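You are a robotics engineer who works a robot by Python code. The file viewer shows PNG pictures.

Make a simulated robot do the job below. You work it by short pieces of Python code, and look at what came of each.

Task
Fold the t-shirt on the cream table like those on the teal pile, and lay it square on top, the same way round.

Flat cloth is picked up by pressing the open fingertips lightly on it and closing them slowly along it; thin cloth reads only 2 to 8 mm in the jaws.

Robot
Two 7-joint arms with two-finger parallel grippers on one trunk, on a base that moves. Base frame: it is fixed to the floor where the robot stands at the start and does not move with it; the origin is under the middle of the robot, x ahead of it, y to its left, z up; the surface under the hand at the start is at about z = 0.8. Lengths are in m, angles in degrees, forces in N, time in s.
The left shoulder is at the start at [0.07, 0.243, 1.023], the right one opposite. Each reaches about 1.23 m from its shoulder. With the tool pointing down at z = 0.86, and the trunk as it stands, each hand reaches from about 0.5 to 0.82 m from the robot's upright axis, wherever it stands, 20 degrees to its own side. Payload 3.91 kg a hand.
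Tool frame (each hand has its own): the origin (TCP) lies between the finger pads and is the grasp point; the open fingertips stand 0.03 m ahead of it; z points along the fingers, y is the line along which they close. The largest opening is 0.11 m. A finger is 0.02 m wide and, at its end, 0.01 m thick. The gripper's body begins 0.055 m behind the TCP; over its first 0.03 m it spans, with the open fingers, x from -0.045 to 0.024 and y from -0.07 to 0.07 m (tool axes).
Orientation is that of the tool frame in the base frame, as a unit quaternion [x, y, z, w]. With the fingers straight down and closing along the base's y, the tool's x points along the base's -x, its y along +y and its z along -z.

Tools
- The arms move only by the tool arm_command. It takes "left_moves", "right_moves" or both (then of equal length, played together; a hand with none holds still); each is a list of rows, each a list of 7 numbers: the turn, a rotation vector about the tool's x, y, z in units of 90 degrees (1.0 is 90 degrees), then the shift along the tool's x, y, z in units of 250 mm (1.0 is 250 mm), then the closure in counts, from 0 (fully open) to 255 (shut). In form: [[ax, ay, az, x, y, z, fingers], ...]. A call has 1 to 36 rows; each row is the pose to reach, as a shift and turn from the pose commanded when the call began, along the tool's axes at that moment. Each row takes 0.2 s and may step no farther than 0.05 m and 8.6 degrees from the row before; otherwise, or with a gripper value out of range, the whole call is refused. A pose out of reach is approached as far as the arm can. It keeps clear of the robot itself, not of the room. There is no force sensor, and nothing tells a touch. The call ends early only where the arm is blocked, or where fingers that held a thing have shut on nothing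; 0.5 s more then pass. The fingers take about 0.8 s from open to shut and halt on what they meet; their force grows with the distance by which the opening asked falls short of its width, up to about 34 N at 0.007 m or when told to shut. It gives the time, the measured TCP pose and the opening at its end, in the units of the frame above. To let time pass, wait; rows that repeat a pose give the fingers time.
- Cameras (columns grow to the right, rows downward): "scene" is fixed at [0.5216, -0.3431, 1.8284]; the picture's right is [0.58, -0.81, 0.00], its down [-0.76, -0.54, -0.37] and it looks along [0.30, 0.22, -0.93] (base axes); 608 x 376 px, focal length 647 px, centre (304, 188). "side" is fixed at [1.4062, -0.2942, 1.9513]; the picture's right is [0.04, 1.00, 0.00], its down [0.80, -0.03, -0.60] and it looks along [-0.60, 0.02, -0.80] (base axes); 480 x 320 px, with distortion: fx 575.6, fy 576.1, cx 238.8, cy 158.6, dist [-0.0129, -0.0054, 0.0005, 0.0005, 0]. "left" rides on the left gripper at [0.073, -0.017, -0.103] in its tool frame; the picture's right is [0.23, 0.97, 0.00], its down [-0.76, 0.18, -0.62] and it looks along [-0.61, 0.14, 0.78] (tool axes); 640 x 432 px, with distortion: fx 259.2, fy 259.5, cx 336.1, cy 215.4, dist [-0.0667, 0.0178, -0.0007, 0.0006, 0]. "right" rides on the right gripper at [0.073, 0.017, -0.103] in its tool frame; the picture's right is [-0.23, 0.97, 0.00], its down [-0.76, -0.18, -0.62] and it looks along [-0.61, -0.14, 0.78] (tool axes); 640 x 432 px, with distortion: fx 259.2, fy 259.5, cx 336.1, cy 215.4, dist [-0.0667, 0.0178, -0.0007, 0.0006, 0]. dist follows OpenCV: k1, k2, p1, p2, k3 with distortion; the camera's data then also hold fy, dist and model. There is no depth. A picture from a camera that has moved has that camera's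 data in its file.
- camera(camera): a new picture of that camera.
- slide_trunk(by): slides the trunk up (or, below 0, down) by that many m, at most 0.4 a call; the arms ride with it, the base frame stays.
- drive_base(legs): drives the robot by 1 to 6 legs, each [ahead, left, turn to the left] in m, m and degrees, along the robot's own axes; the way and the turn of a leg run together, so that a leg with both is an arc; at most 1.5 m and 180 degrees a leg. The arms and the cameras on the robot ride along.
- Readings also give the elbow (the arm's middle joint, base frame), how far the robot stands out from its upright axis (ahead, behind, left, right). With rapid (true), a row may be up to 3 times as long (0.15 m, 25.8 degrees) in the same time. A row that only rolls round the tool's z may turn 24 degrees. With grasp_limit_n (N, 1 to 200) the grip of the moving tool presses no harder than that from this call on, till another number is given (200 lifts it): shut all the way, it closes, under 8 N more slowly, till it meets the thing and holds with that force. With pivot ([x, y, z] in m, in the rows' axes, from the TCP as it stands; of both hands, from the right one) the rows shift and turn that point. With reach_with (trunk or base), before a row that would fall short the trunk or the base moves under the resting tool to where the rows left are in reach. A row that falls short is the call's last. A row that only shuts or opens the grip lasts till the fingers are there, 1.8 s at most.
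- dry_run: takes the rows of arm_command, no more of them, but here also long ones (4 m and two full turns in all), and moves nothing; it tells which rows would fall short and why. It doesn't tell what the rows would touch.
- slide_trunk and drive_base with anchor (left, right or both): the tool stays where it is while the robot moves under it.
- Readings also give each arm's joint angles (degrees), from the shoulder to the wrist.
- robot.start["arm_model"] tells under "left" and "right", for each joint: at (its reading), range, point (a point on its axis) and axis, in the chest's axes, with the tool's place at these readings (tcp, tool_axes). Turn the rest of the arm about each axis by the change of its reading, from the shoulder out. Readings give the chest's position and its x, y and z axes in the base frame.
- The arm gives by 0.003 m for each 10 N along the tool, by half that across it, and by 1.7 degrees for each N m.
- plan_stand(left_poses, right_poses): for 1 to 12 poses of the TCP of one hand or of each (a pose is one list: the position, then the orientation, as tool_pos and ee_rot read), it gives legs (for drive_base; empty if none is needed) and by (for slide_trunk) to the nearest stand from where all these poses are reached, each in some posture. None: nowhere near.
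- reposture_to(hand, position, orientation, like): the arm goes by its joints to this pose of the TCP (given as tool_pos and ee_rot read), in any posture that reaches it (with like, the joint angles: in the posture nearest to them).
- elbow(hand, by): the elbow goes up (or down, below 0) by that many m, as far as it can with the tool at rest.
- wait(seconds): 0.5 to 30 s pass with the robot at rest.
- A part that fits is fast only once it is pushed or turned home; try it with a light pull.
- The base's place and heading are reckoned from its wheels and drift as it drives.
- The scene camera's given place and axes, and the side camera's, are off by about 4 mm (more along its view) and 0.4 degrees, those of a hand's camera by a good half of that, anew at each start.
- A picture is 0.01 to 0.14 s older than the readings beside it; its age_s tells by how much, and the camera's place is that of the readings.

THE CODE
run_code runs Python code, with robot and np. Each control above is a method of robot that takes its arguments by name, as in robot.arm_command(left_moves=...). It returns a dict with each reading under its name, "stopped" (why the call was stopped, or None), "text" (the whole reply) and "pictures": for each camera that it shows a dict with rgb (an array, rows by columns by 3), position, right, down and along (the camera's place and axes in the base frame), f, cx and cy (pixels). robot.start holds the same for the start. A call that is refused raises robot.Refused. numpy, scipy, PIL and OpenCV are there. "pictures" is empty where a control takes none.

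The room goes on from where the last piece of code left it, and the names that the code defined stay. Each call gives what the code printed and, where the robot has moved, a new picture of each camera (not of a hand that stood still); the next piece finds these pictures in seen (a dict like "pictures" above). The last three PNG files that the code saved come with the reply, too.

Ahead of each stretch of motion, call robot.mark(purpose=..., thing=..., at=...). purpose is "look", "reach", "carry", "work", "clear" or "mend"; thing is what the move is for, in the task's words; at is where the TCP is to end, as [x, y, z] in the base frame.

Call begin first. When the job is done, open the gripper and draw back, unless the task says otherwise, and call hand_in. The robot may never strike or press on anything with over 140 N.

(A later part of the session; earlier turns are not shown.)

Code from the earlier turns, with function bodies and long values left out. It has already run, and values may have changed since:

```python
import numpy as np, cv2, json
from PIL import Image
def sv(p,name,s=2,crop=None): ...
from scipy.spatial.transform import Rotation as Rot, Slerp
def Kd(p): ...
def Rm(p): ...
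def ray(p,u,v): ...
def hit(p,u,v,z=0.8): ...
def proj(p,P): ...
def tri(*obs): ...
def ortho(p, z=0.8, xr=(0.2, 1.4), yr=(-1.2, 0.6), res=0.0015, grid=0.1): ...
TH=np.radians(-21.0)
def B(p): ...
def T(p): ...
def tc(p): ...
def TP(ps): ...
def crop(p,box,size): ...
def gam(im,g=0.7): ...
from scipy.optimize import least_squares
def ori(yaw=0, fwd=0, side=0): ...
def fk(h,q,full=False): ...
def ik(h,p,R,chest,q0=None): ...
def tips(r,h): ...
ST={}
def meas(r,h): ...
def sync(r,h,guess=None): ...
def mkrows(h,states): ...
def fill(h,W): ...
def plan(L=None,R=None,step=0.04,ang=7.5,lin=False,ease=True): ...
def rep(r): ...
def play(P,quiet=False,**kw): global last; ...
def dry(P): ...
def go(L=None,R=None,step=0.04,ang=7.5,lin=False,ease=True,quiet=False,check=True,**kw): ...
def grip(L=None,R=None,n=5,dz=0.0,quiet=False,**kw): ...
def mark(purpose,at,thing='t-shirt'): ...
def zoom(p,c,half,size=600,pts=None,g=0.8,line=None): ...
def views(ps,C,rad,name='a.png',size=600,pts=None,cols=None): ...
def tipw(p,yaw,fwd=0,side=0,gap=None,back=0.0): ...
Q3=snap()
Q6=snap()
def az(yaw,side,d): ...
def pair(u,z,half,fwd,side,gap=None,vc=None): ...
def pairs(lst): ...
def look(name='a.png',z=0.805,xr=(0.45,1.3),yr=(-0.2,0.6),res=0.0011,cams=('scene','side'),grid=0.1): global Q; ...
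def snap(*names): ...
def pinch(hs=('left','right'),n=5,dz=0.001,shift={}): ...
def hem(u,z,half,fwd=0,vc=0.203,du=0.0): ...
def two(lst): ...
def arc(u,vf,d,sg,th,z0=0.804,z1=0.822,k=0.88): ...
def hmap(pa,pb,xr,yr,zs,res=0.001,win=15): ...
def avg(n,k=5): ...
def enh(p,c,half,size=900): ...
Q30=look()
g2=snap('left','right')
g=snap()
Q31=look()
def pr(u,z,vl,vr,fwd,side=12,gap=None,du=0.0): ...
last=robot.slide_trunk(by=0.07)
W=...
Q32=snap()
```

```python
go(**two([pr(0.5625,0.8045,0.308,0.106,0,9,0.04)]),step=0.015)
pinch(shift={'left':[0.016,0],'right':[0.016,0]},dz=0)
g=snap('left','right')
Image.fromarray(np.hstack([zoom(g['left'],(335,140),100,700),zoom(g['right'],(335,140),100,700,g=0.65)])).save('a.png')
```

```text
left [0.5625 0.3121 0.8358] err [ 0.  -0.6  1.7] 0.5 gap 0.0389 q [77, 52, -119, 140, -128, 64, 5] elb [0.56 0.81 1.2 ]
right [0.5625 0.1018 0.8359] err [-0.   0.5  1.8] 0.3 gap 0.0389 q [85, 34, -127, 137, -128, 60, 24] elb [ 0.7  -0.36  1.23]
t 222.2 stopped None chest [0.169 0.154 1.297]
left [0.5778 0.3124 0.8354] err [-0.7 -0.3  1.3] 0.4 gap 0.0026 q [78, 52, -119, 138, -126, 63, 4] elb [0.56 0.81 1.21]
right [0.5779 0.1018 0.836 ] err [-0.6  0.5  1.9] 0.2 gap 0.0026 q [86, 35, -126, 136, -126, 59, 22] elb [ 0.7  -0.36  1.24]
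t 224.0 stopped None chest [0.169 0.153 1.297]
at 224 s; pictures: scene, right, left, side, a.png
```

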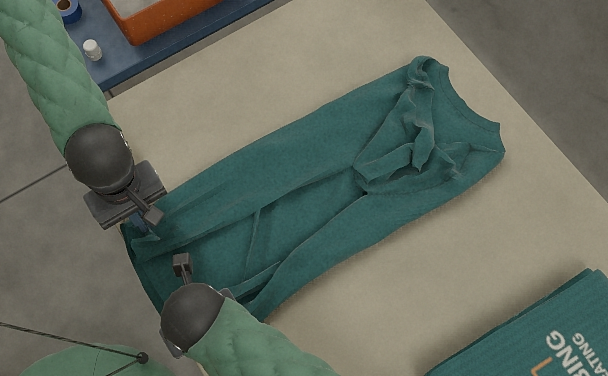

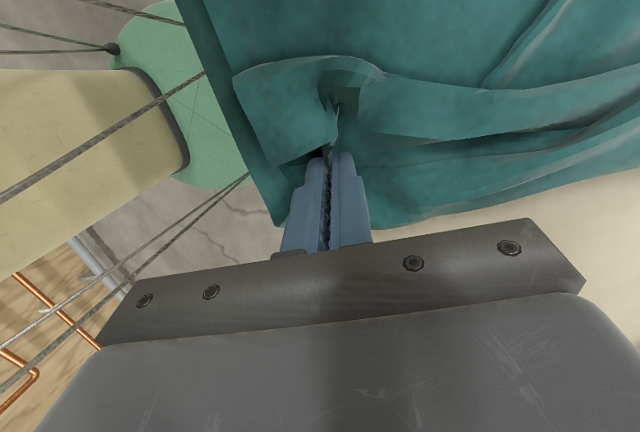

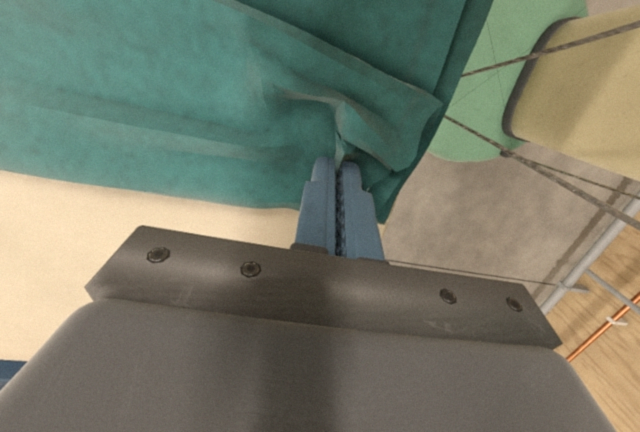

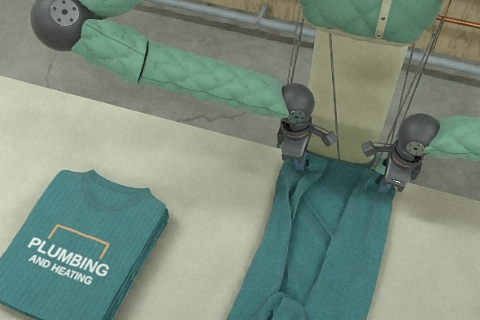

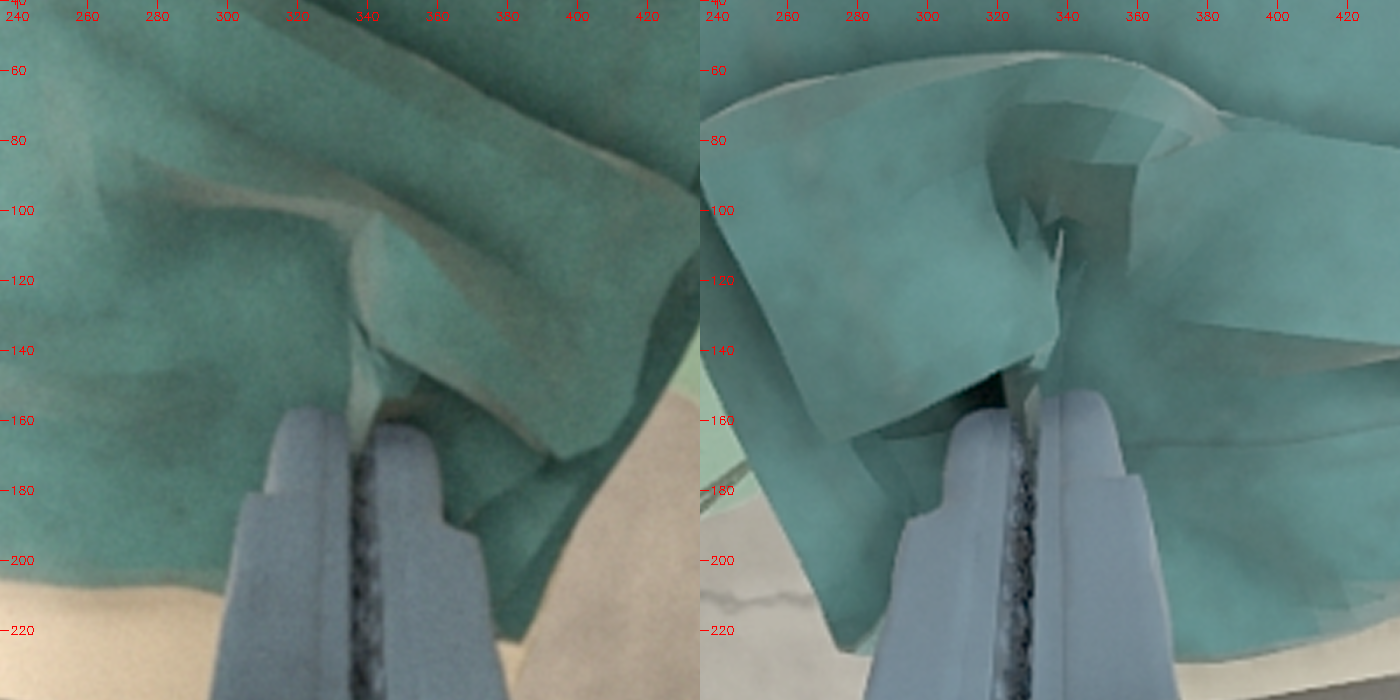

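```python
W=two([pr(0.574,0.813,0.308,0.106,-1,9),pr(0.546,0.814,0.308,0.106,-6,9,du=0.002)])
mark('work',W['L'][-1],'t-shirt hem');go(**W,step=0.012)
Q33=look()
Image.fromarray(np.hstack([ortho(Q33['left'],z=0.806,xr=(0.46,0.68),yr=(0.2,0.45),res=0.00035,grid=0.05),ortho(Q33['right'],z=0.806,xr=(0.46,0.68),yr=(-0.05,0.2),res=0.00035,grid=0.05)])).save('b.png')
```

```text
left [0.5514 0.3117 0.8437] err [ 0.3 -1.   0.2] 0.3 gap 0.0024 q [78, 52, -119, 140, -120, 63, 2] elb [0.56 0.81 1.21]
right [0.5473 0.1016 0.8435] err [0.2 0.3 0. ] 0.1 gap 0.0026 q [86, 35, -126, 138, -121, 58, 21] elb [ 0.7  -0.36  1.24]
t 226.2 stopped None chest [0.17  0.154 1.297]
at 227 s; pictures: scene, right, left, side, a.png, b.png
```

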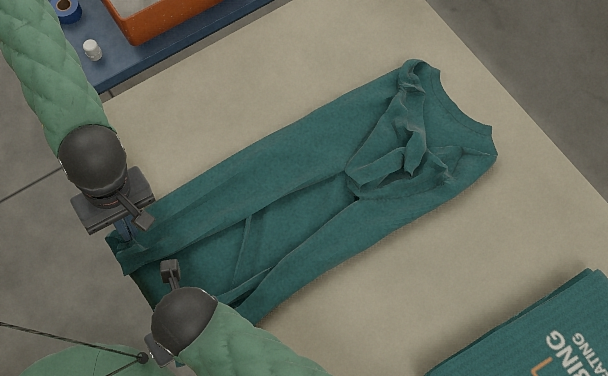

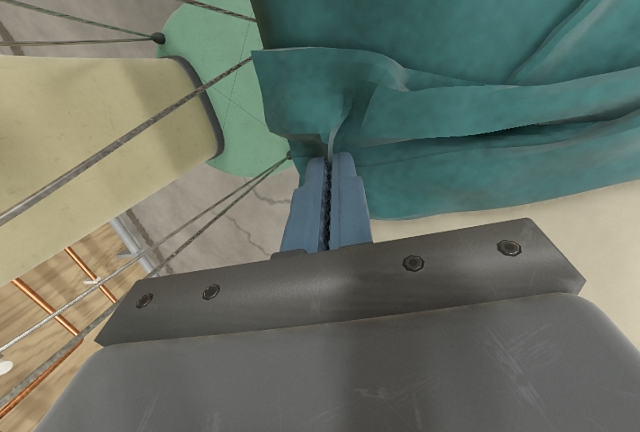

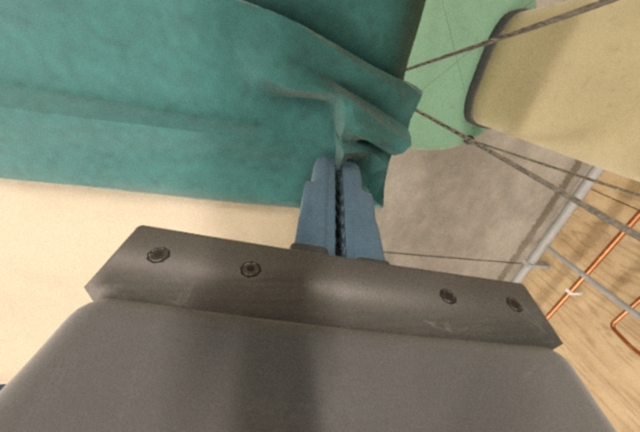

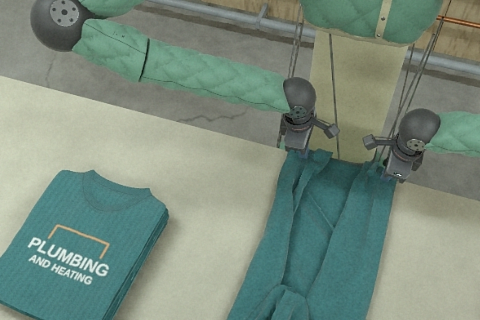

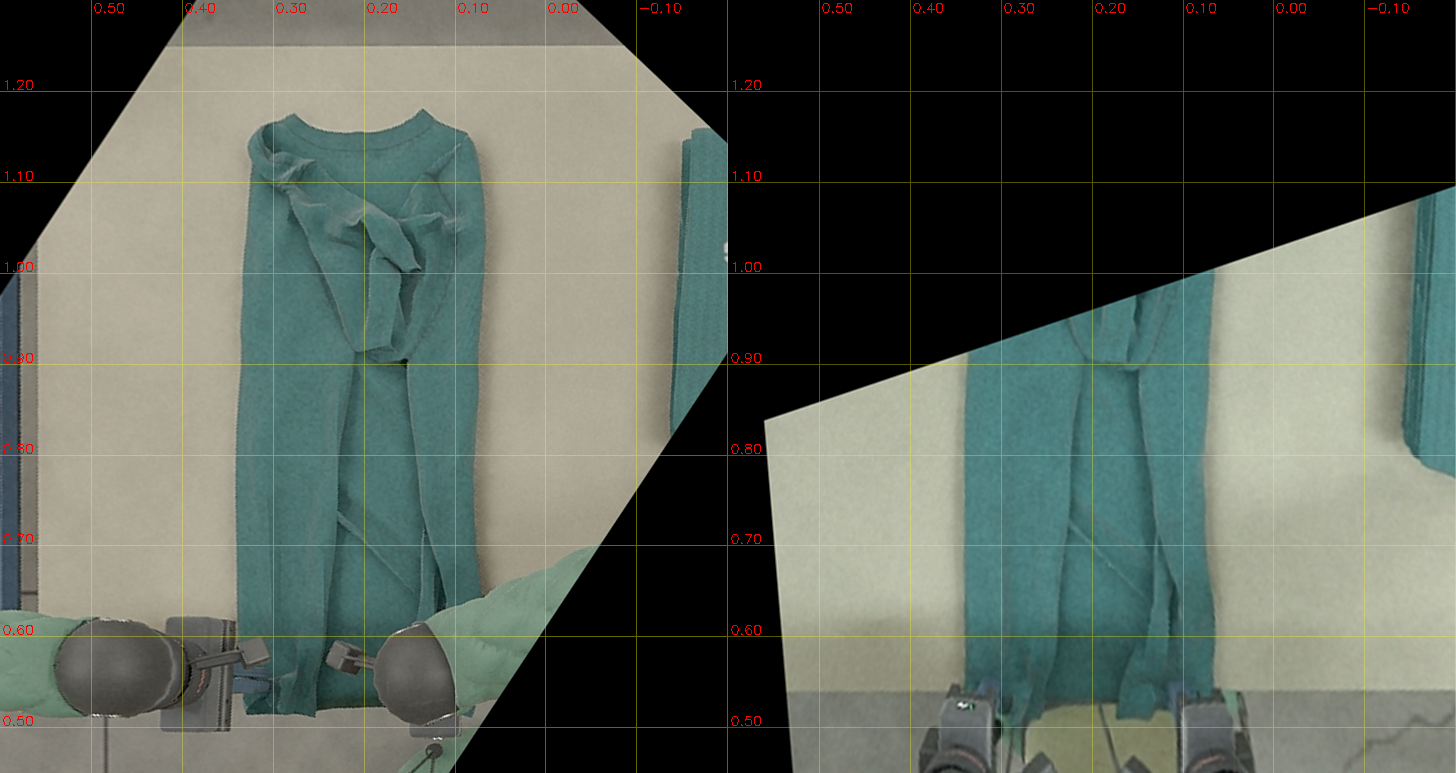

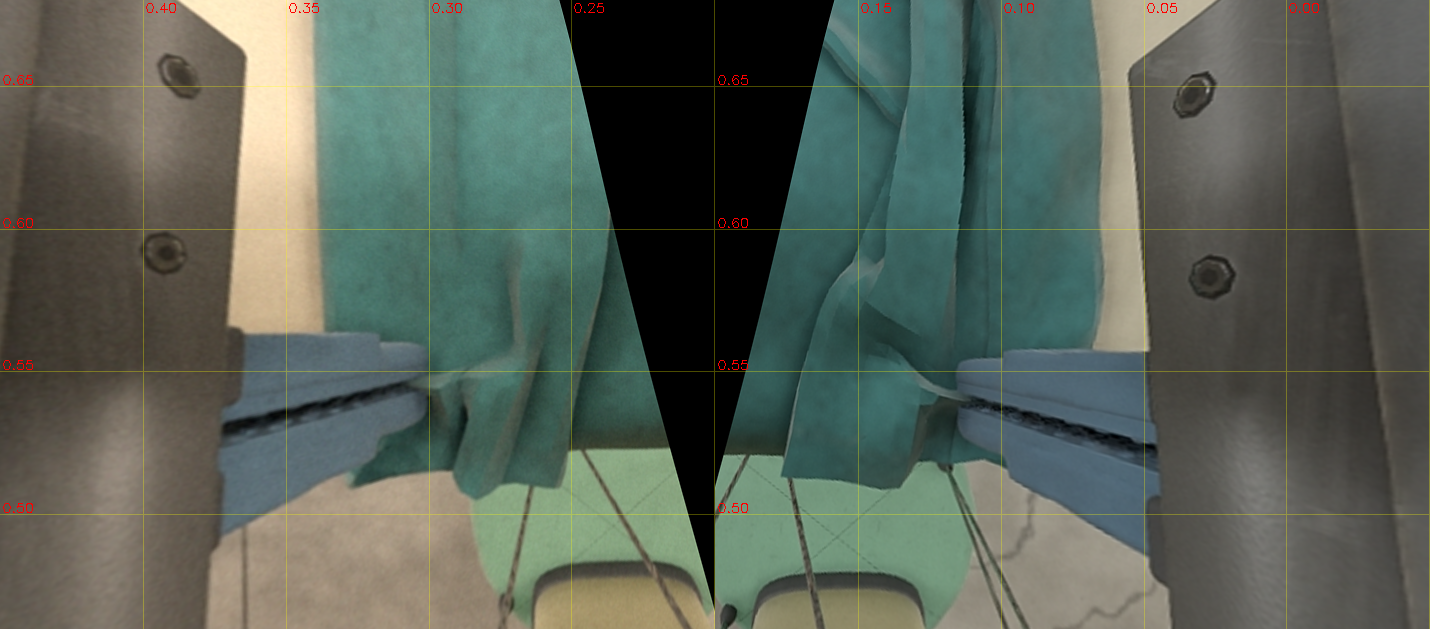

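```python
mark('clear',ST['left'],'t-shirt hem')
go(**two([pr(0.534,0.814,0.308,0.106,-8,9,0.026,du=0.002)]),step=0.008,quiet=True)
W=two([pr(0.555,0.875,0.31,0.102,-14,12,0.03),pr(0.85,0.915,0.308,0.10,-6,12,0.04),pr(1.128,0.862,0.302,0.102,-2,12,0.05)])
mark('reach',pr(1.128,0.805,0.30,0.104,-2)[0],'t-shirt shoulders');go(**W)
Q34=look()
Image.fromarray(np.hstack([ortho(Q34['left'],z=0.81,xr=(1.0,1.22),yr=(0.2,0.45),res=0.00035,grid=0.05),ortho(Q34['right'],z=0.81,xr=(1.0,1.22),yr=(-0.05,0.2),res=0.00035,grid=0.05)])).save('b.png')
```

```text
left [1.1293 0.3078 0.8918] err [ 0.2 -0.4  0.5] 0.2 gap 0.051 q [84, 26, -103, 64, -77, 68, -56] elb [0.72 0.61 1.23]
right [1.1284 0.0958 0.8913] err [-0.6  0.1 -0. ] 0.4 gap 0.0495 q [87, 21, -111, 64, -72, 63, -51] elb [ 0.75 -0.24  1.26]
t 231.9 stopped None chest [0.177 0.153 1.297]
at 232 s; pictures: scene, right, left, side, a.png, b.png
```

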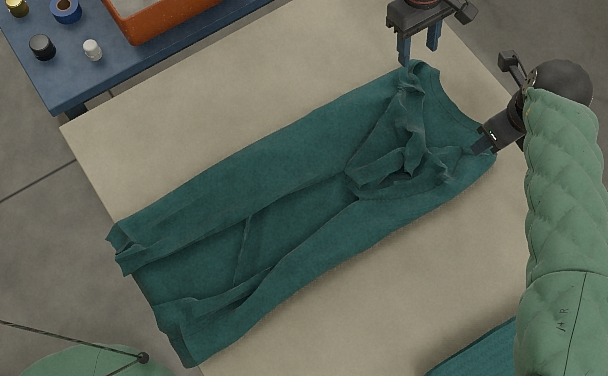

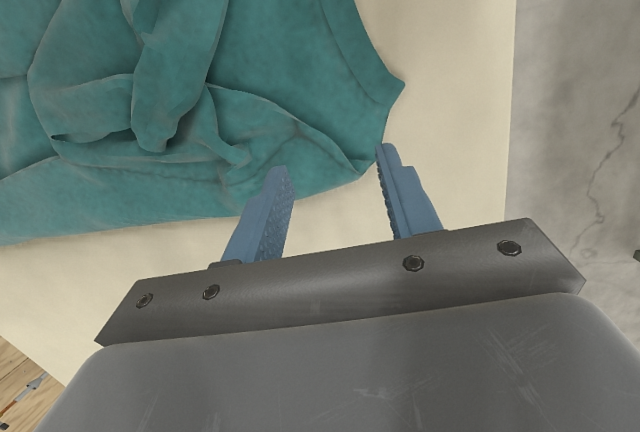

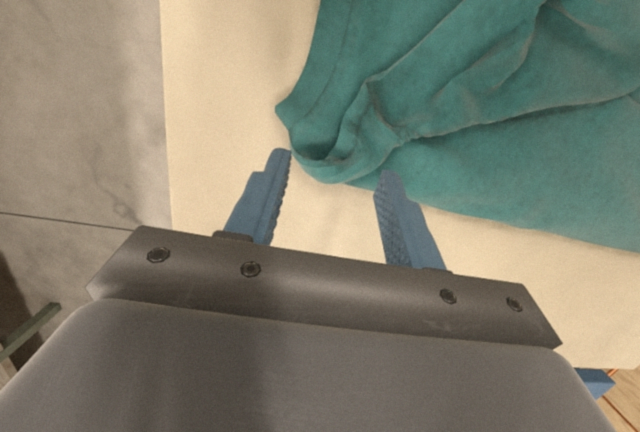

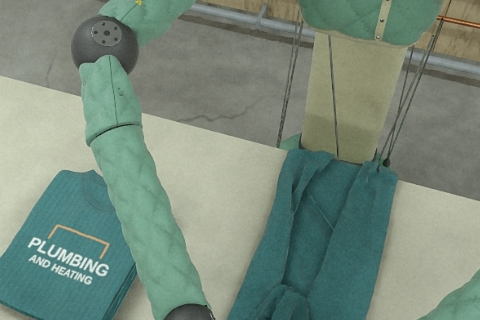

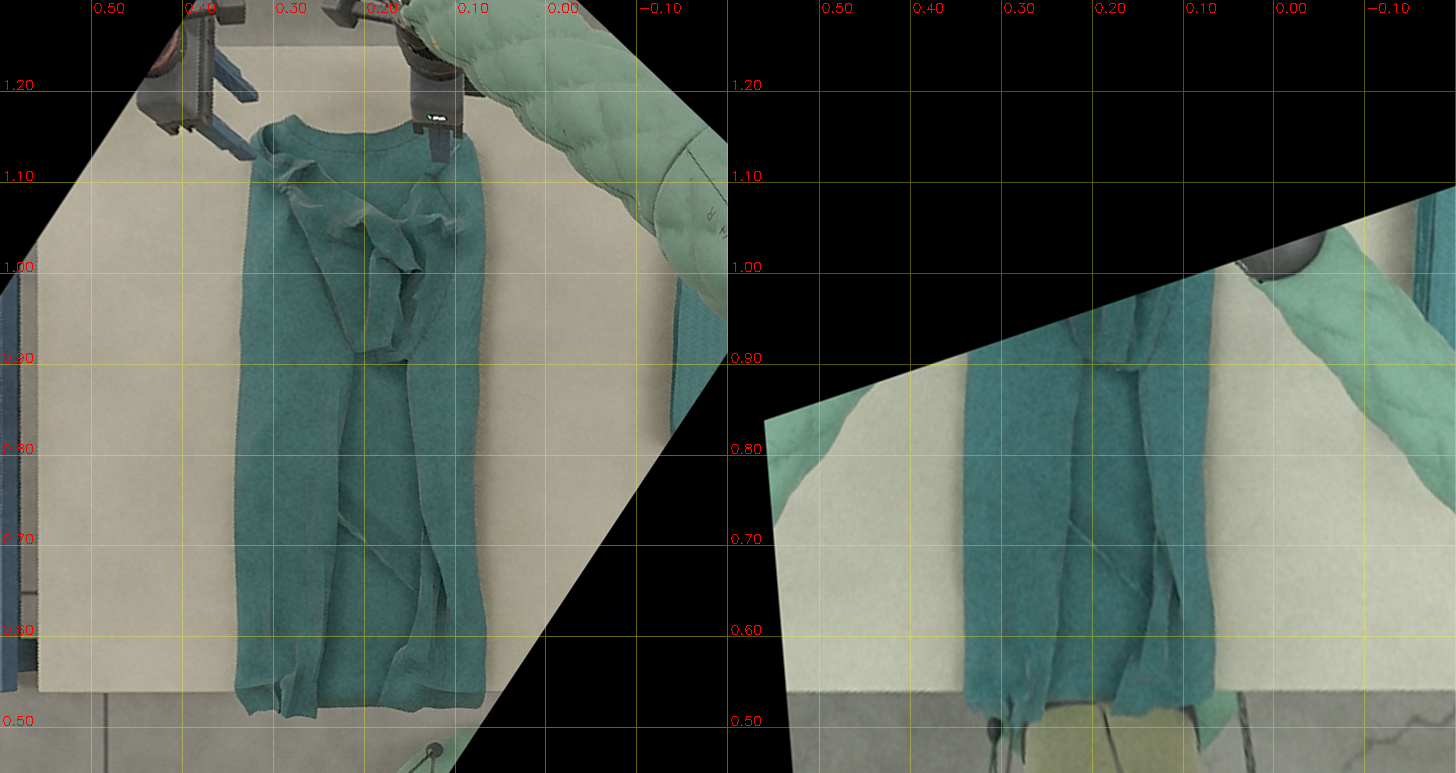

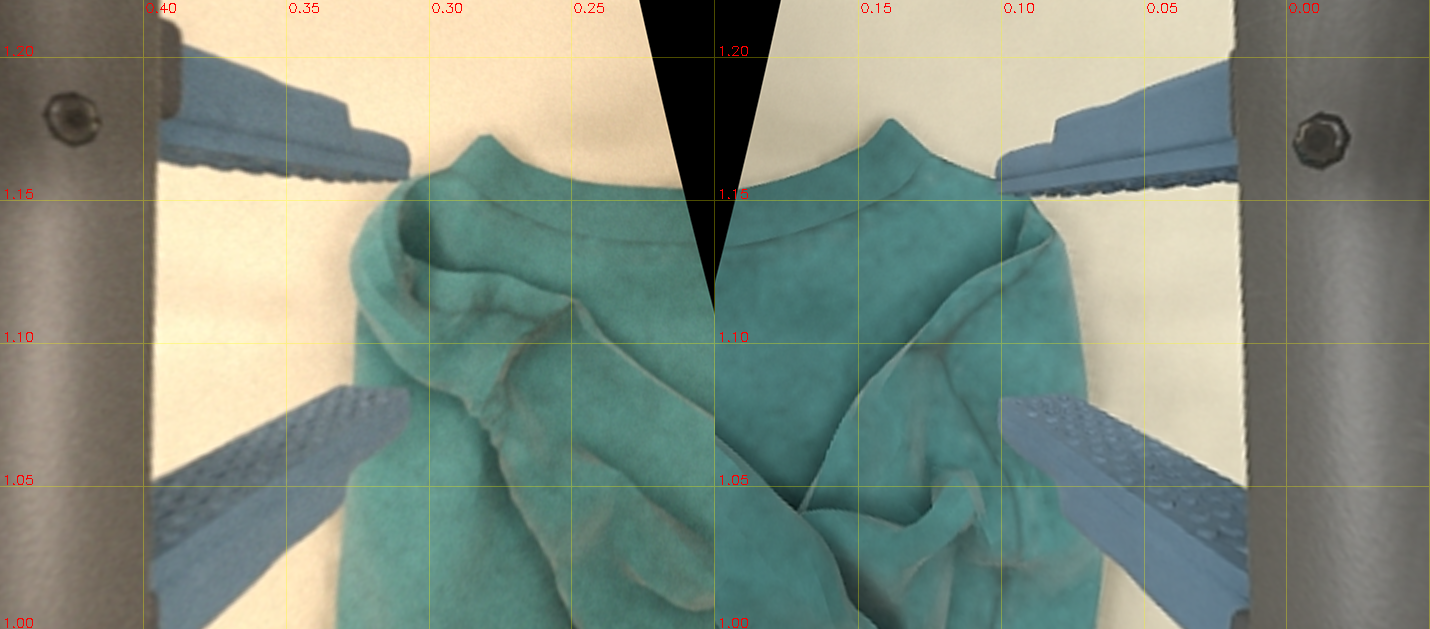

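```python
go(**two([pr(1.123,0.8032,0.293,0.113,-2,11,0.057)]),step=0.018)
pinch(shift={'left':[-0.009,0],'right':[-0.009,0]},n=7,dz=0)
g=snap('left','right')
Image.fromarray(np.hstack([zoom(g['left'],(335,130),110,750),zoom(g['right'],(335,130),110,750,g=0.7)])).save('a.png')
```

```text
left [1.1242 0.2986 0.8349] err [ 0.1 -0.1  2.3] 0.4 gap 0.0561 q [80, 23, -104, 61, -79, 65, -56] elb [0.72 0.59 1.2 ]
right [1.1235 0.1068 0.8349] err [-0.5 -0.4  2.3] 0.3 gap 0.0565 q [84, 18, -112, 61, -73, 60, -52] elb [ 0.76 -0.22  1.23]
t 233.2 stopped None chest [0.175 0.153 1.297]
left [1.1161 0.2975 0.8357] err [ 1.1 -1.2  3.1] 0.2 gap 0.0066 q [80, 24, -104, 63, -80, 65, -55] elb [0.72 0.6  1.2 ]
right [1.1158 0.1074 0.835 ] err [0.8 0.1 2.4] 0.4 gap 0.0068 q [84, 19, -112, 62, -74, 60, -50] elb [ 0.76 -0.22  1.23]
t 235.3 stopped None chest [0.175 0.153 1.297]
at 235 s; pictures: scene, right, left, side, a.png
```

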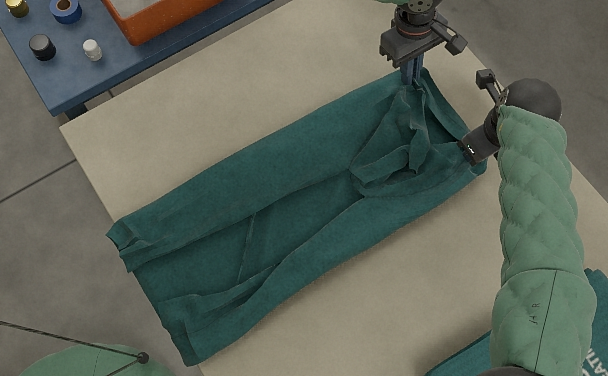

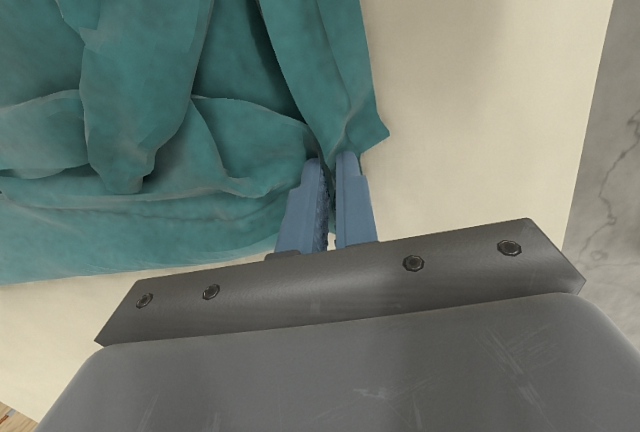

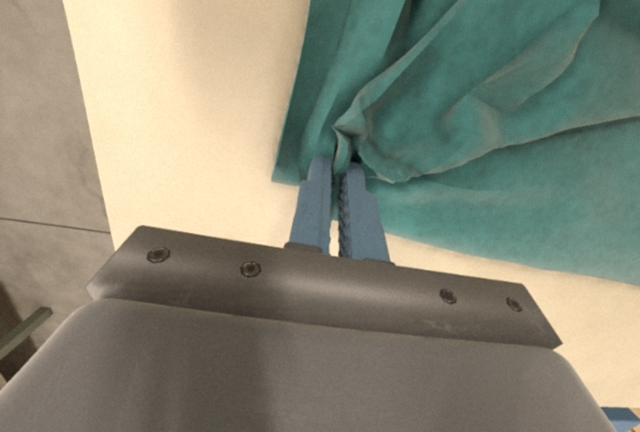

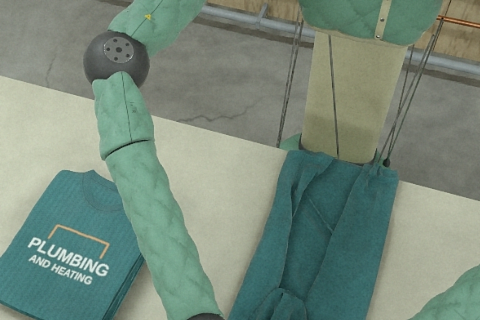

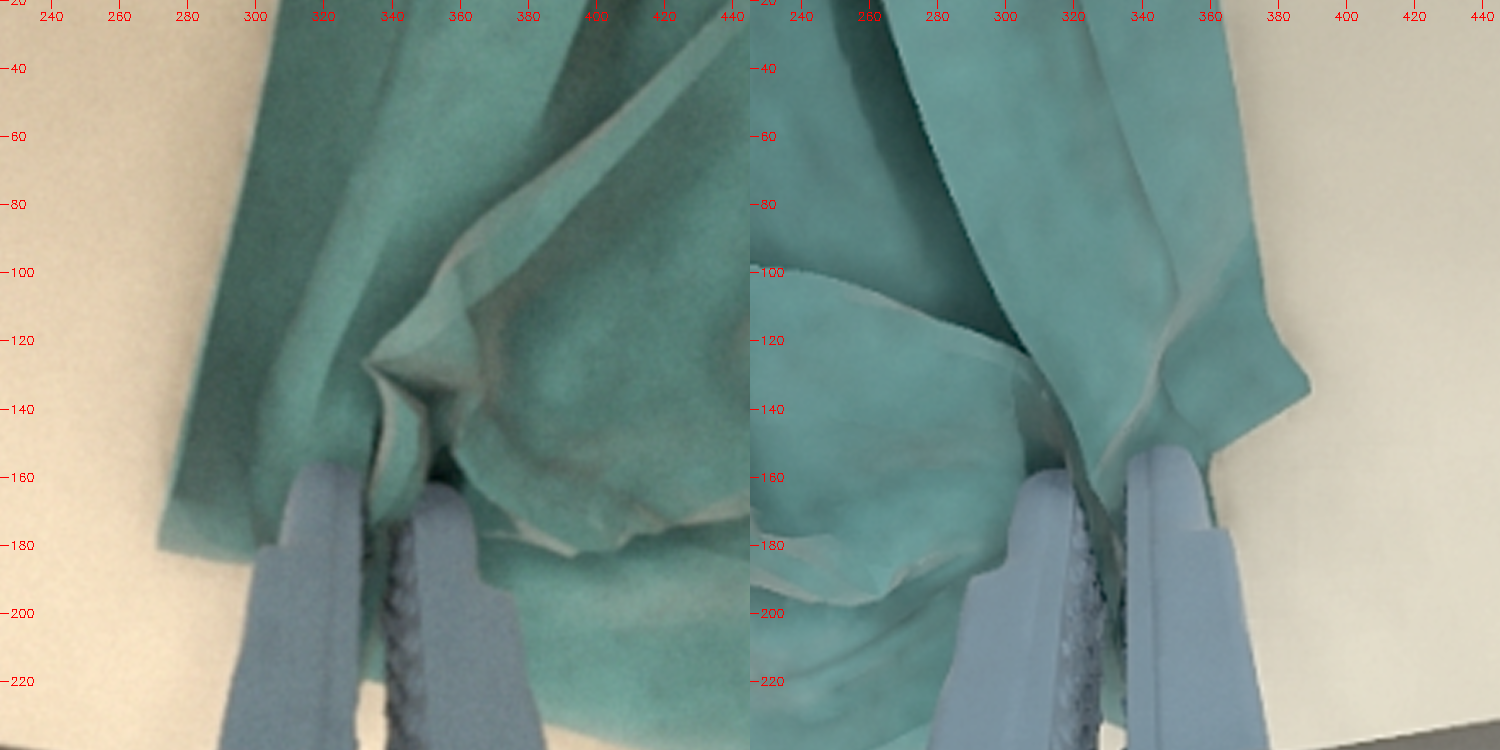

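```python
def lev(h,fwd,azi=0.0,toe=14):
    # fingers leaned ahead by fwd, toed in within the plane of the pads, then turned by azi about the vertical
    sg=1 if h=='left' else -1
    R=Rot.from_euler('z',azi,degrees=True)*Rot.from_euler('y',-fwd,degrees=True)*ori(90*sg,0,-toe*sg)
    return tuple(least_squares(lambda a:(ori(*a)*R.inv()).as_rotvec(),[90*sg+azi,fwd+0.01,-toe*sg],x_scale=50).x)
for ch in([-0.08,0.15,1.30],[-0.12,0.15,1.30],[-0.12,0.15,1.15],[-0.12,0.0,1.2]):
    print(ch)
    for h,v0 in(('left',0.30),('right',0.105)):
        q=last[h+'_joint angles']
        for p,f in(([0.75,v0,0.96],20),([0.54,v0,0.84],45),([0.48,v0,0.81],85),([0.535,v0,0.81],85),([0.8,v0,1.2],30),([1.08,v0-0.49,1.2],25),([0.83,v0-0.49,0.87],70)):
            w=tipw(p,*lev(h,f));q,e=ik(h,w[:3],ori(*w[3:6]),ch,q);print('  ',h,np.round(p,2),q,e,(fk(h,q,True)[3]+ch).round(2))
```

```text
[-0.08, 0.15, 1.3]
   left [0.75 0.3  0.96] [  86.   45. -100.  102. -106.   56.  -30.] 0.0 [0.39 0.75 1.27]
   left [0.54 0.3  0.84] [   5.   37.  -30.  129. -162.   68.  -49.] 1.68 [0.06 0.71 0.86]
   left [0.48 0.3  0.81] [ -27.    6.   -9.  124. -162.   13. -106.] 0.0 [-0.23  0.45  0.8 ]
   left [0.54 0.3  0.81] [ -21.    5.   -8.  120. -162.   15. -105.] 0.0 [-0.17  0.44  0.78]
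   left [0.8 0.3 1.2] [  50.   11.  -15.  101. -149.  113.  -66.] 0.0 [0.42 0.49 0.99]
   left [ 1.08 -0.19  1.2 ] [ 94. -21. -90.  14. -91.  57. -58.] 8.99 [0.47 0.17 1.34]
   left [ 0.83 -0.19  0.87] [  90.  -17. -139.   66. -162.   54.   45.] 0.0 [0.49 0.21 1.28]
   right [0.75 0.1  0.96] [  92.   35. -109.  100. -106.   52.  -20.] 0.0 [ 0.44 -0.37  1.31]
   right [0.54 0.1  0.84] [  73.   41. -110.  126. -162.   66.   11.] 3.24 [ 0.39 -0.42  1.17]
   right [0.48 0.1  0.81] [  90.   -1. -145.  124. -162.  113.   62.] 15.01 [ 0.52 -0.06  1.28]
   right [0.54 0.1  0.81] [  92.    0. -145.  120. -162.  107.   60.] 15.25 [ 0.52 -0.07  1.29]
   right [0.8 0.1 1.2] [ 104.   35. -101.   99. -100.   60.  -25.] 0.0 [ 0.43 -0.37  1.41]
   right [ 1.08 -0.38  1.2 ] [  96.   23. -104.    8.  -57.   72. -110.] 2.43 [ 0.49 -0.27  1.35]
   right [ 0.83 -0.38  0.87] [  68.   65. -101.   85.  -65.  -13. -113.] 0.0 [ 0.22 -0.56  1.2 ]
[-0.12, 0.15, 1.3]
   left [0.75 0.3  0.96] [  87.   42. -101.   96. -103.   55.  -34.] 0.0 [0.37 0.73 1.27]
   left [0.54 0.3  0.84] [  14.   41.  -39.  125. -162.   65.  -42.] 0.91 [0.08 0.73 0.9 ]
   left [0.48 0.3  0.81] [ -22.    5.   -8.  121. -162.   15. -105.] 0.0 [-0.22  0.44  0.79]
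   left [0.54 0.3  0.81] [ -16.    5.   -8.  117. -162.   16. -105.] 0.0 [-0.17  0.44  0.77]
   left [0.8 0.3 1.2] [  52.    8.  -13.   95. -152.  111.  -70.] 0.0 [0.39 0.46 1.  ]
   left [ 1.08 -0.19  1.2 ] [ 94. -21. -90.  12. -90.  55. -59.] 12.06 [0.43 0.17 1.34]
   left [ 0.83 -0.19  0.87] [  87.  -17. -138.   59. -162.   49.   42.] 0.0 [0.45 0.21 1.25]
   right [0.75 0.1  0.96] [  93.   32. -110.   94. -102.   50.  -24.] 0.0 [ 0.42 -0.35  1.32]
   right [0.54 0.1  0.84] [  67.   42. -101.  122. -162.   64.    4.] 2.33 [ 0.33 -0.42  1.13]
   right [0.48 0.1  0.81] [  91.    0. -145.  121. -162.  109.   61.] 15.19 [ 0.48 -0.07  1.29]
   right [0.54 0.1  0.81] [  93.    2. -145.  117. -162.  102.   59.] 15.4 [ 0.48 -0.09  1.3 ]
   right [0.8 0.1 1.2] [ 104.   33. -101.   93.  -98.   59.  -29.] 0.0 [ 0.4  -0.35  1.41]
   right [ 1.08 -0.38  1.2 ] [  95.   22. -103.    8.  -59.   68. -109.] 5.66 [ 0.45 -0.26  1.34]
   right [ 0.83 -0.38  0.87] [  65.   62.  -95.   79.  -71.  -10. -109.] 0.0 [ 0.2  -0.55  1.18]
[-0.12, 0.15, 1.15]
   left [0.75 0.3  0.96] [ 96.  43. -98.  98. -94.  63. -35.] 0.0 [0.36 0.74 1.19]
   left [0.54 0.3  0.84] [  76.   57.  -96.  134. -153.   63.   -3.] 0.0 [0.26 0.83 1.07]
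   left [0.48 0.3  0.81] [ -18.   -3.   -4.  136. -162.   35. -109.] 0.0 [-0.19  0.36  0.62]
   left [0.54 0.3  0.81] [ -12.   -3.   -4.  131. -162.   37. -109.] 0.0 [-0.13  0.36  0.61]
   left [0.8 0.3 1.2] [  68.   15.  -22.   90. -137.  113.  -59.] 0.0 [0.44 0.52 0.99]
   left [ 1.08 -0.19  1.2 ] [102. -21. -90.  11. -86.  59. -60.] 13.72 [0.42 0.17 1.26]
   left [ 0.83 -0.19  0.87] [  90.   -7. -116.   70. -162.   55.   22.] 0.0 [0.47 0.3  1.14]
   right [0.75 0.1  0.96] [ 103.   33. -108.   96.  -91.   57.  -28.] 0.0 [ 0.4  -0.35  1.25]
   right [0.54 0.1  0.84] [  84.   44. -105.  132. -154.   68.    9.] 0.0 [ 0.35 -0.44  1.1 ]
   right [0.48 0.1  0.81] [ 107.    0. -145.  134. -162.  109.   64.] 10.63 [ 0.47 -0.07  1.29]
   right [0.54 0.1  0.81] [ 108.    3. -145.  129. -162.  101.   61.] 11.27 [ 0.46 -0.1   1.29]
   right [0.8 0.1 1.2] [107.  32. -91.  88. -92.  71. -35.] 0.0 [ 0.4  -0.34  1.3 ]
   right [ 1.08 -0.38  1.2 ] [ 102.   22.  -91.    8.  -72.   74. -106.] 7.51 [ 0.44 -0.26  1.26]
   right [ 0.83 -0.38  0.87] [  98.   65. -125.   88.  -48.  -10. -119.] 0.0 [ 0.2  -0.57  1.17]
[-0.12, 0.0, 1.2]
   left [0.75 0.3  0.96] [ 93.  54. -99.  97. -92.  60. -49.] 0.0 [0.29 0.66 1.21]
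   left [0.54 0.3  0.84] [  70.   73.  -96.  130. -153.   45.  -13.] 0.0 [0.12 0.75 1.13]
   left [0.48 0.3  0.81] [ -23.   25.    1.  130. -162.   20.  -83.] 0.0 [-0.21  0.47  0.73]
   left [0.54 0.3  0.81] [ -16.   25.   -2.  126. -161.   22.  -83.] 0.0 [-0.15  0.47  0.72]
   left [0.8 0.3 1.2] [  62.   26.  -17.   91. -132.  110.  -67.] 0.0 [0.39 0.47 1.  ]
   left [ 1.08 -0.19  1.2 ] [ 99. -16. -85.   8. -89.  64. -69.] 7.76 [0.44 0.06 1.29]
   left [ 0.83 -0.19  0.87] [ 105.   -8. -145.   83. -162.   50.   54.] 0.66 [0.46 0.15 1.31]
   right [0.75 0.1  0.96] [ 100.   19. -108.   89.  -95.   55.  -18.] 0.0 [ 0.46 -0.38  1.29]
   right [0.54 0.1  0.84] [  83.   24. -110.  122. -155.   73.   20.] 0.0 [ 0.44 -0.43  1.13]
   right [0.48 0.1  0.81] [ 101.  -13. -145.  122. -162.  107.   66.] 5.67 [ 0.46 -0.1   1.28]
   right [0.54 0.1  0.81] [ 103.  -11. -145.  117. -162.  100.   64.] 6.51 [ 0.46 -0.11  1.29]
   right [0.8 0.1 1.2] [108.  19. -97.  83. -93.  65. -26.] 0.0 [ 0.44 -0.38  1.36]
   right [ 1.08 -0.38  1.2 ] [ 100.   14.  -97.    8.  -68.   73. -100.] 3.54 [ 0.47 -0.33  1.3 ]
   right [ 0.83 -0.38  0.87] [  97.   54. -130.   94.  -28.  -25. -134.] 0.0 [ 0.28 -0.66  1.22]
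at 235 s; pictures: none, as the robot has not moved
```

```python
def pl2(u,z,vl,vr,fwd,toe,gap=None,azi=0.0,du=0.0):
    return tipw([u+du,vl,z],*lev('left',fwd,azi,toe),gap),tipw([u-du,vr,z],*lev('right',fwd,azi,toe),gap)
def dryW(lst):
    W=two(lst);return robot.dry_run(left_moves=mkrows('left',fill('left',W['L'])[1:]),right_moves=mkrows('right',fill('right',W['R'])[1:]))['text']
for D,Hh,toe,f in[(0.3,0.3,30,80),(0.3,0.3,20,75),(0.3,0.15,30,80),(0.3,0.0,30,80),(0.3,0.0,45,80),(0.38,0.3,35,80),(0.38,0.15,40,80),(0.3,0.4,30,80),(0.3,0.3,40,80)]:
    seq=[(0.99-D,0.97-Hh,20,12),(0.99-D,0.97,20,12),(0.54,0.835,40,15),(0.48,0.85,55,toe*0.7),(0.48,0.81,f,toe),(0.535,0.805,f,toe),(0.6,0.98,65,toe),(0.75,1.17,45,toe),(0.62,1.03,60,toe),(0.535,0.87,72,toe)]
    print(D,Hh,toe,f,dryW([pl2(u+D,z+Hh,0.30,0.105,fw,t) for u,z,fw,t in seq])[:330])
```

```text
0.3 0.3 30 80 left hand would fall short: row 4, 5 (row 4: joint 4 at its end (1 is at the shoulder); short by 0.007 m and 2.0 degrees; another posture of the arm reaches the last pose; with reach_with the robot looks for a place from which the rows are in reach)
right hand would fall short: row 5, 6 (row 5: joint 4 at its end (1 is at the sh
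0.3 0.3 20 75 left hand would fall short: row 4, 5, 6 (row 4: joint 4 at its end (1 is at the shoulder); short by 0.01 m and 2.0 degrees; another posture of the arm reaches the last pose; with reach_with the robot looks for a place from which the rows are in reach)
right hand would fall short: row 5, 6, 7, 10 (row 5: joint 4 at its end (1 is 
0.3 0.15 30 80 right hand would fall short: row 4, 5, 6, 7 (row 4: joint 5 at its end (1 is at the shoulder); short by 0.019 m and 5.0 degrees; another posture of the arm reaches the last pose; with reach_with the robot looks for a place from which the rows are in reach)
0.3 0.0 30 80 right hand would fall short: row 4, 5, 6, 7 (row 4: joint 5 at its end (1 is at the shoulder); short by 0.06 m and 15.0 degrees; another posture of the arm reaches the last pose; with reach_with the robot looks for a place from which the rows are in reach)
0.3 0.0 45 80 right hand would fall short: row 4, 5, 6, 7 (row 4: joint 5 at its end (1 is at the shoulder); short by 0.058 m and 21.0 degrees; another posture of the arm reaches the last pose; with reach_with the robot looks for a place from which the rows are in reach)
0.38 0.3 35 80 every row is in reach
0.38 0.15 40 80 every row is in reach
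0.3 0.4 30 80 left hand would fall short: row 5, 6 (row 5: joint 4 at its end (1 is at the shoulder); short by 0.051 m and 27.0 degrees; another posture of the arm reaches the last pose; with reach_with the robot looks for a place from which the rows are in reach)
right hand would fall short: row 5, 6 (row 5: joint 4 at its end (1 is at the s
0.3 0.3 40 80 every row is in reach
at 235 s; pictures: scene, side
```

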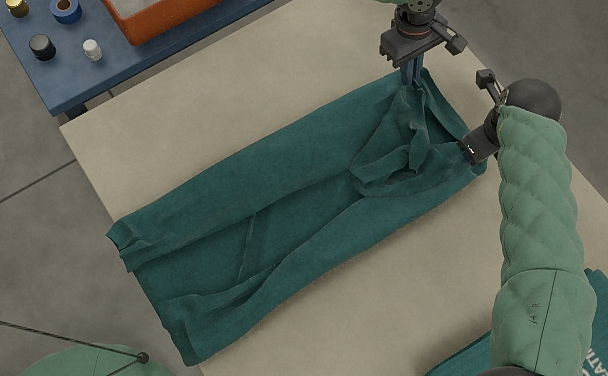

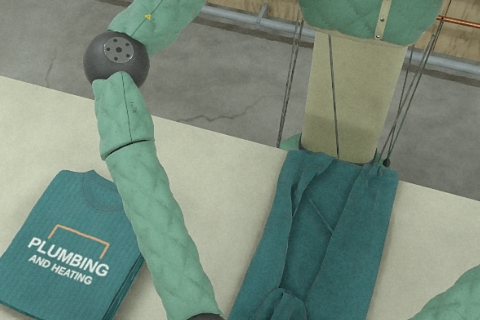

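```python
for uv in[(200,28),(250,36),(440,78),(470,82),(200,10),(440,55)]: print(uv,hit(Q34['side'],*uv,0.0).round(2),hit(Q34['side'],*uv,0.15).round(2))
Image.fromarray(np.hstack([ortho(p,z=0.0,xr=(-1.4,0.7),yr=(-1.2,1.4),res=0.0045,grid=0.2) for p in(Q34['side'],Q6['right'],Q3['right'])])).save('a.png')
```

```text
(200, 28) [-0.7  -0.69  0.  ] [-0.53 -0.62  0.15]
(250, 36) [-0.72 -0.43  0.  ] [-0.56 -0.38  0.15]
(440, 78) [-0.73  0.51  0.  ] [-0.56  0.49  0.15]
(470, 82) [-0.75  0.65 -0.  ] [-0.58  0.62  0.15]
(200, 10) [-0.83 -0.75  0.  ] [-0.66 -0.67  0.15]
(440, 55) [-0.89  0.49 -0.  ] [-0.71  0.47  0.15]
at 235 s; pictures: a.png
```

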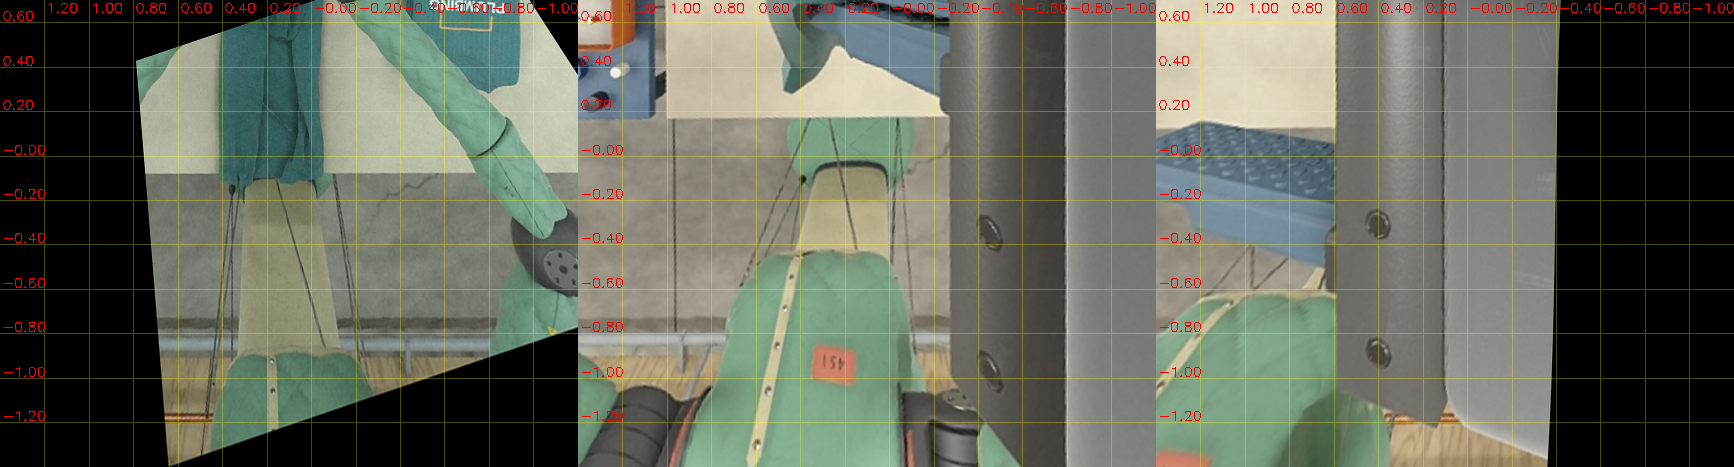

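```python
mark('work',pl2(0.54,0.835,0.293,0.113,40,15)[0],'t-shirt half fold')
go(**two([pl2(1.085,0.875,0.294,0.112,6,12),pl2(1.005,0.97,0.295,0.111,20,13)]),step=0.03,quiet=True)
assert min(last['left_finger_gap'],last['right_finger_gap'])>0.002
hd=np.radians(last['robot x, y, heading'][2])-TH
last=robot.drive_base(legs=[[-0.36*np.cos(hd),0.36*np.sin(hd),0]]);print(last['text'])
for h in('left','right'): sync(last,h)
rep(last);print(tips(last,'left').mean(0),tips(last,'right').mean(0))
Q35=look()
```

```text
time_s: 240.8
left_tool_pos: [0.6923, 0.0548, 0.9955]
left_ee_rot: [-0.542, 0.816, -0.203, 0.005]
left_finger_gap: 0.0046
left_joint angles: [93.1, 41.9, -107.2, 102.9, -104.2, 53.7, -26.7]
left_elbow: [0.518, 0.59, 1.312]
right_tool_pos: [0.622, -0.1287, 0.9956]
right_ee_rot: [0.796, 0.571, 0.187, 0.078]
right_finger_gap: 0.0064
right_joint angles: [101.3, 33.1, -118.2, 102.3, -102.8, 47.8, -15.4]
right_elbow: [0.189, -0.4471, 1.374]
trunk travel left (down, up): [-0.745, 0.195]
robot x, y, heading: [-0.1418, 0.2155, -19.5]
stands out: [0.88, 0.27, 0.67, 0.6]
chest position: [-0.1278, 0.2083, 1.2989]
chest axes: [[0.9417, -0.3362, -0.0124], [0.3362, 0.9418, -0.0004], [0.0118, -0.0038, 0.9999]]
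left [0.6267 0.2993 0.9955] err [0. 0. 0.] 0.0 gap 0.0046 q [93, 42, -107, 103, -104, 54, -27] elb [0.27 0.74 1.31]
right [0.6268 0.1028 0.9956] err [0. 0. 0.] 0.0 gap 0.0064 q [101, 33, -118, 102, -103, 48, -15] elb [ 0.34 -0.35  1.37]
t 240.8 stopped None chest [-0.194  0.149  1.299]
[0.63656586 0.29259061 0.96797193] [0.63667378 0.10940987 0.96806143]
at 242 s; pictures: scene, right, left, side, a.png
```

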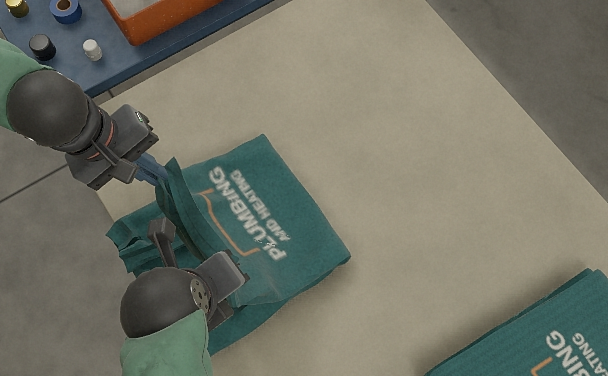

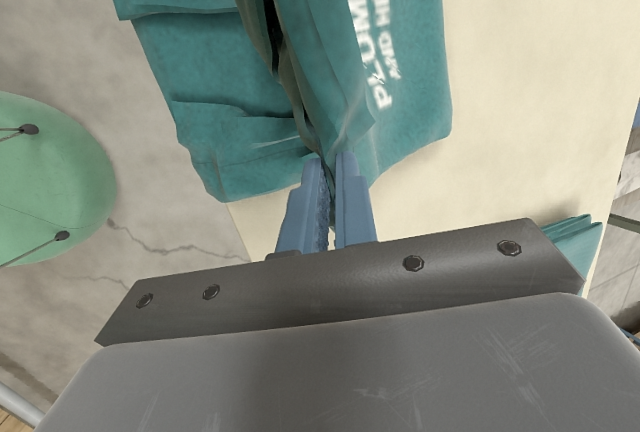

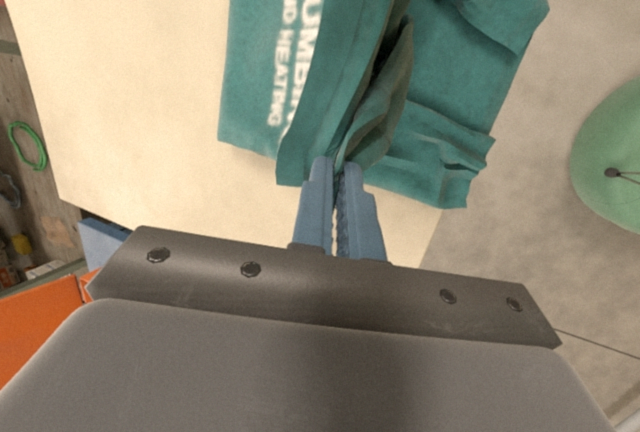

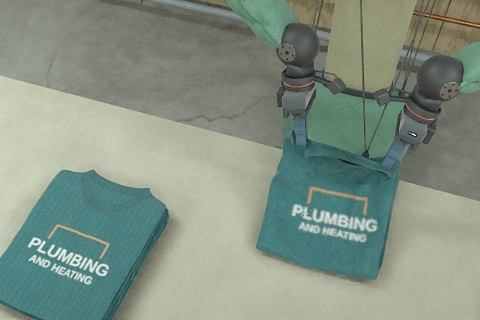

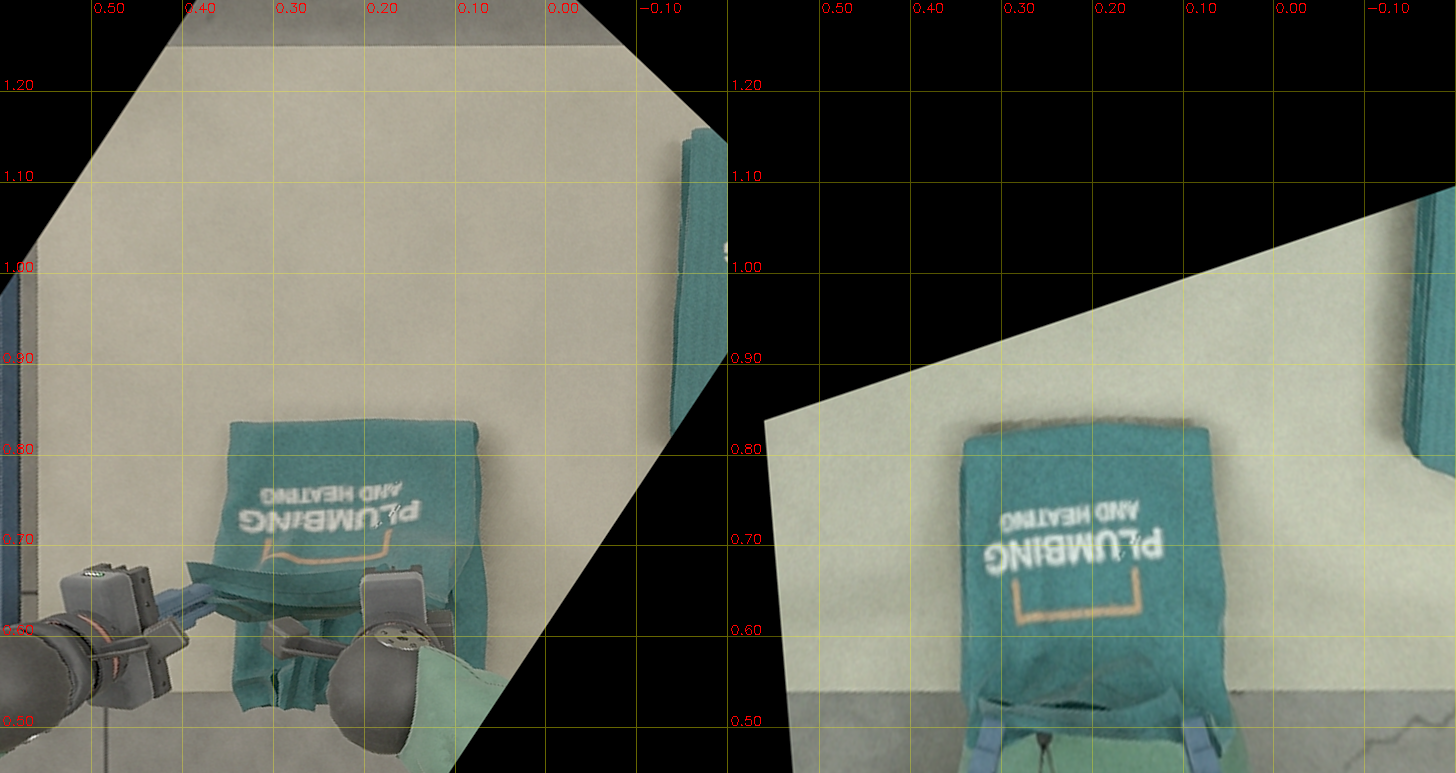

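```python
print('table edge by hand cams',hit(Q35['right'],240,232).round(3),hit(Q35['left'],432,236).round(3),'far-left corner',hit(Q35['left'],59,198).round(3))
go(**two([pl2(0.583,0.905,0.296,0.111,33,15),pl2(0.548,0.838,0.297,0.112,45,17)]),step=0.025)
Q36=look(xr=(0.42,0.92),yr=(-0.03,0.45),res=0.00065,z=0.82,grid=0.05)
```

```text
table edge by hand cams [0.538 0.025 0.8  ] [0.534 0.382 0.8  ] far-left corner [1.262 0.577 0.8  ]
left [0.526  0.306  0.8597] err [-1.7  0.2  1.4] 0.4 gap 0.0044 q [73, 50, -106, 116, -164, 46, 3] elb [0.2  0.79 1.18]
right [0.5259 0.1032 0.8597] err [-1.8  0.   1.4] 0.1 gap 0.0064 q [65, 42, -96, 115, -164, 56, 1] elb [ 0.26 -0.42  1.12]
t 244.7 stopped None chest [-0.198  0.149  1.3  ]
at 245 s; pictures: scene, right, left, side, a.png
```

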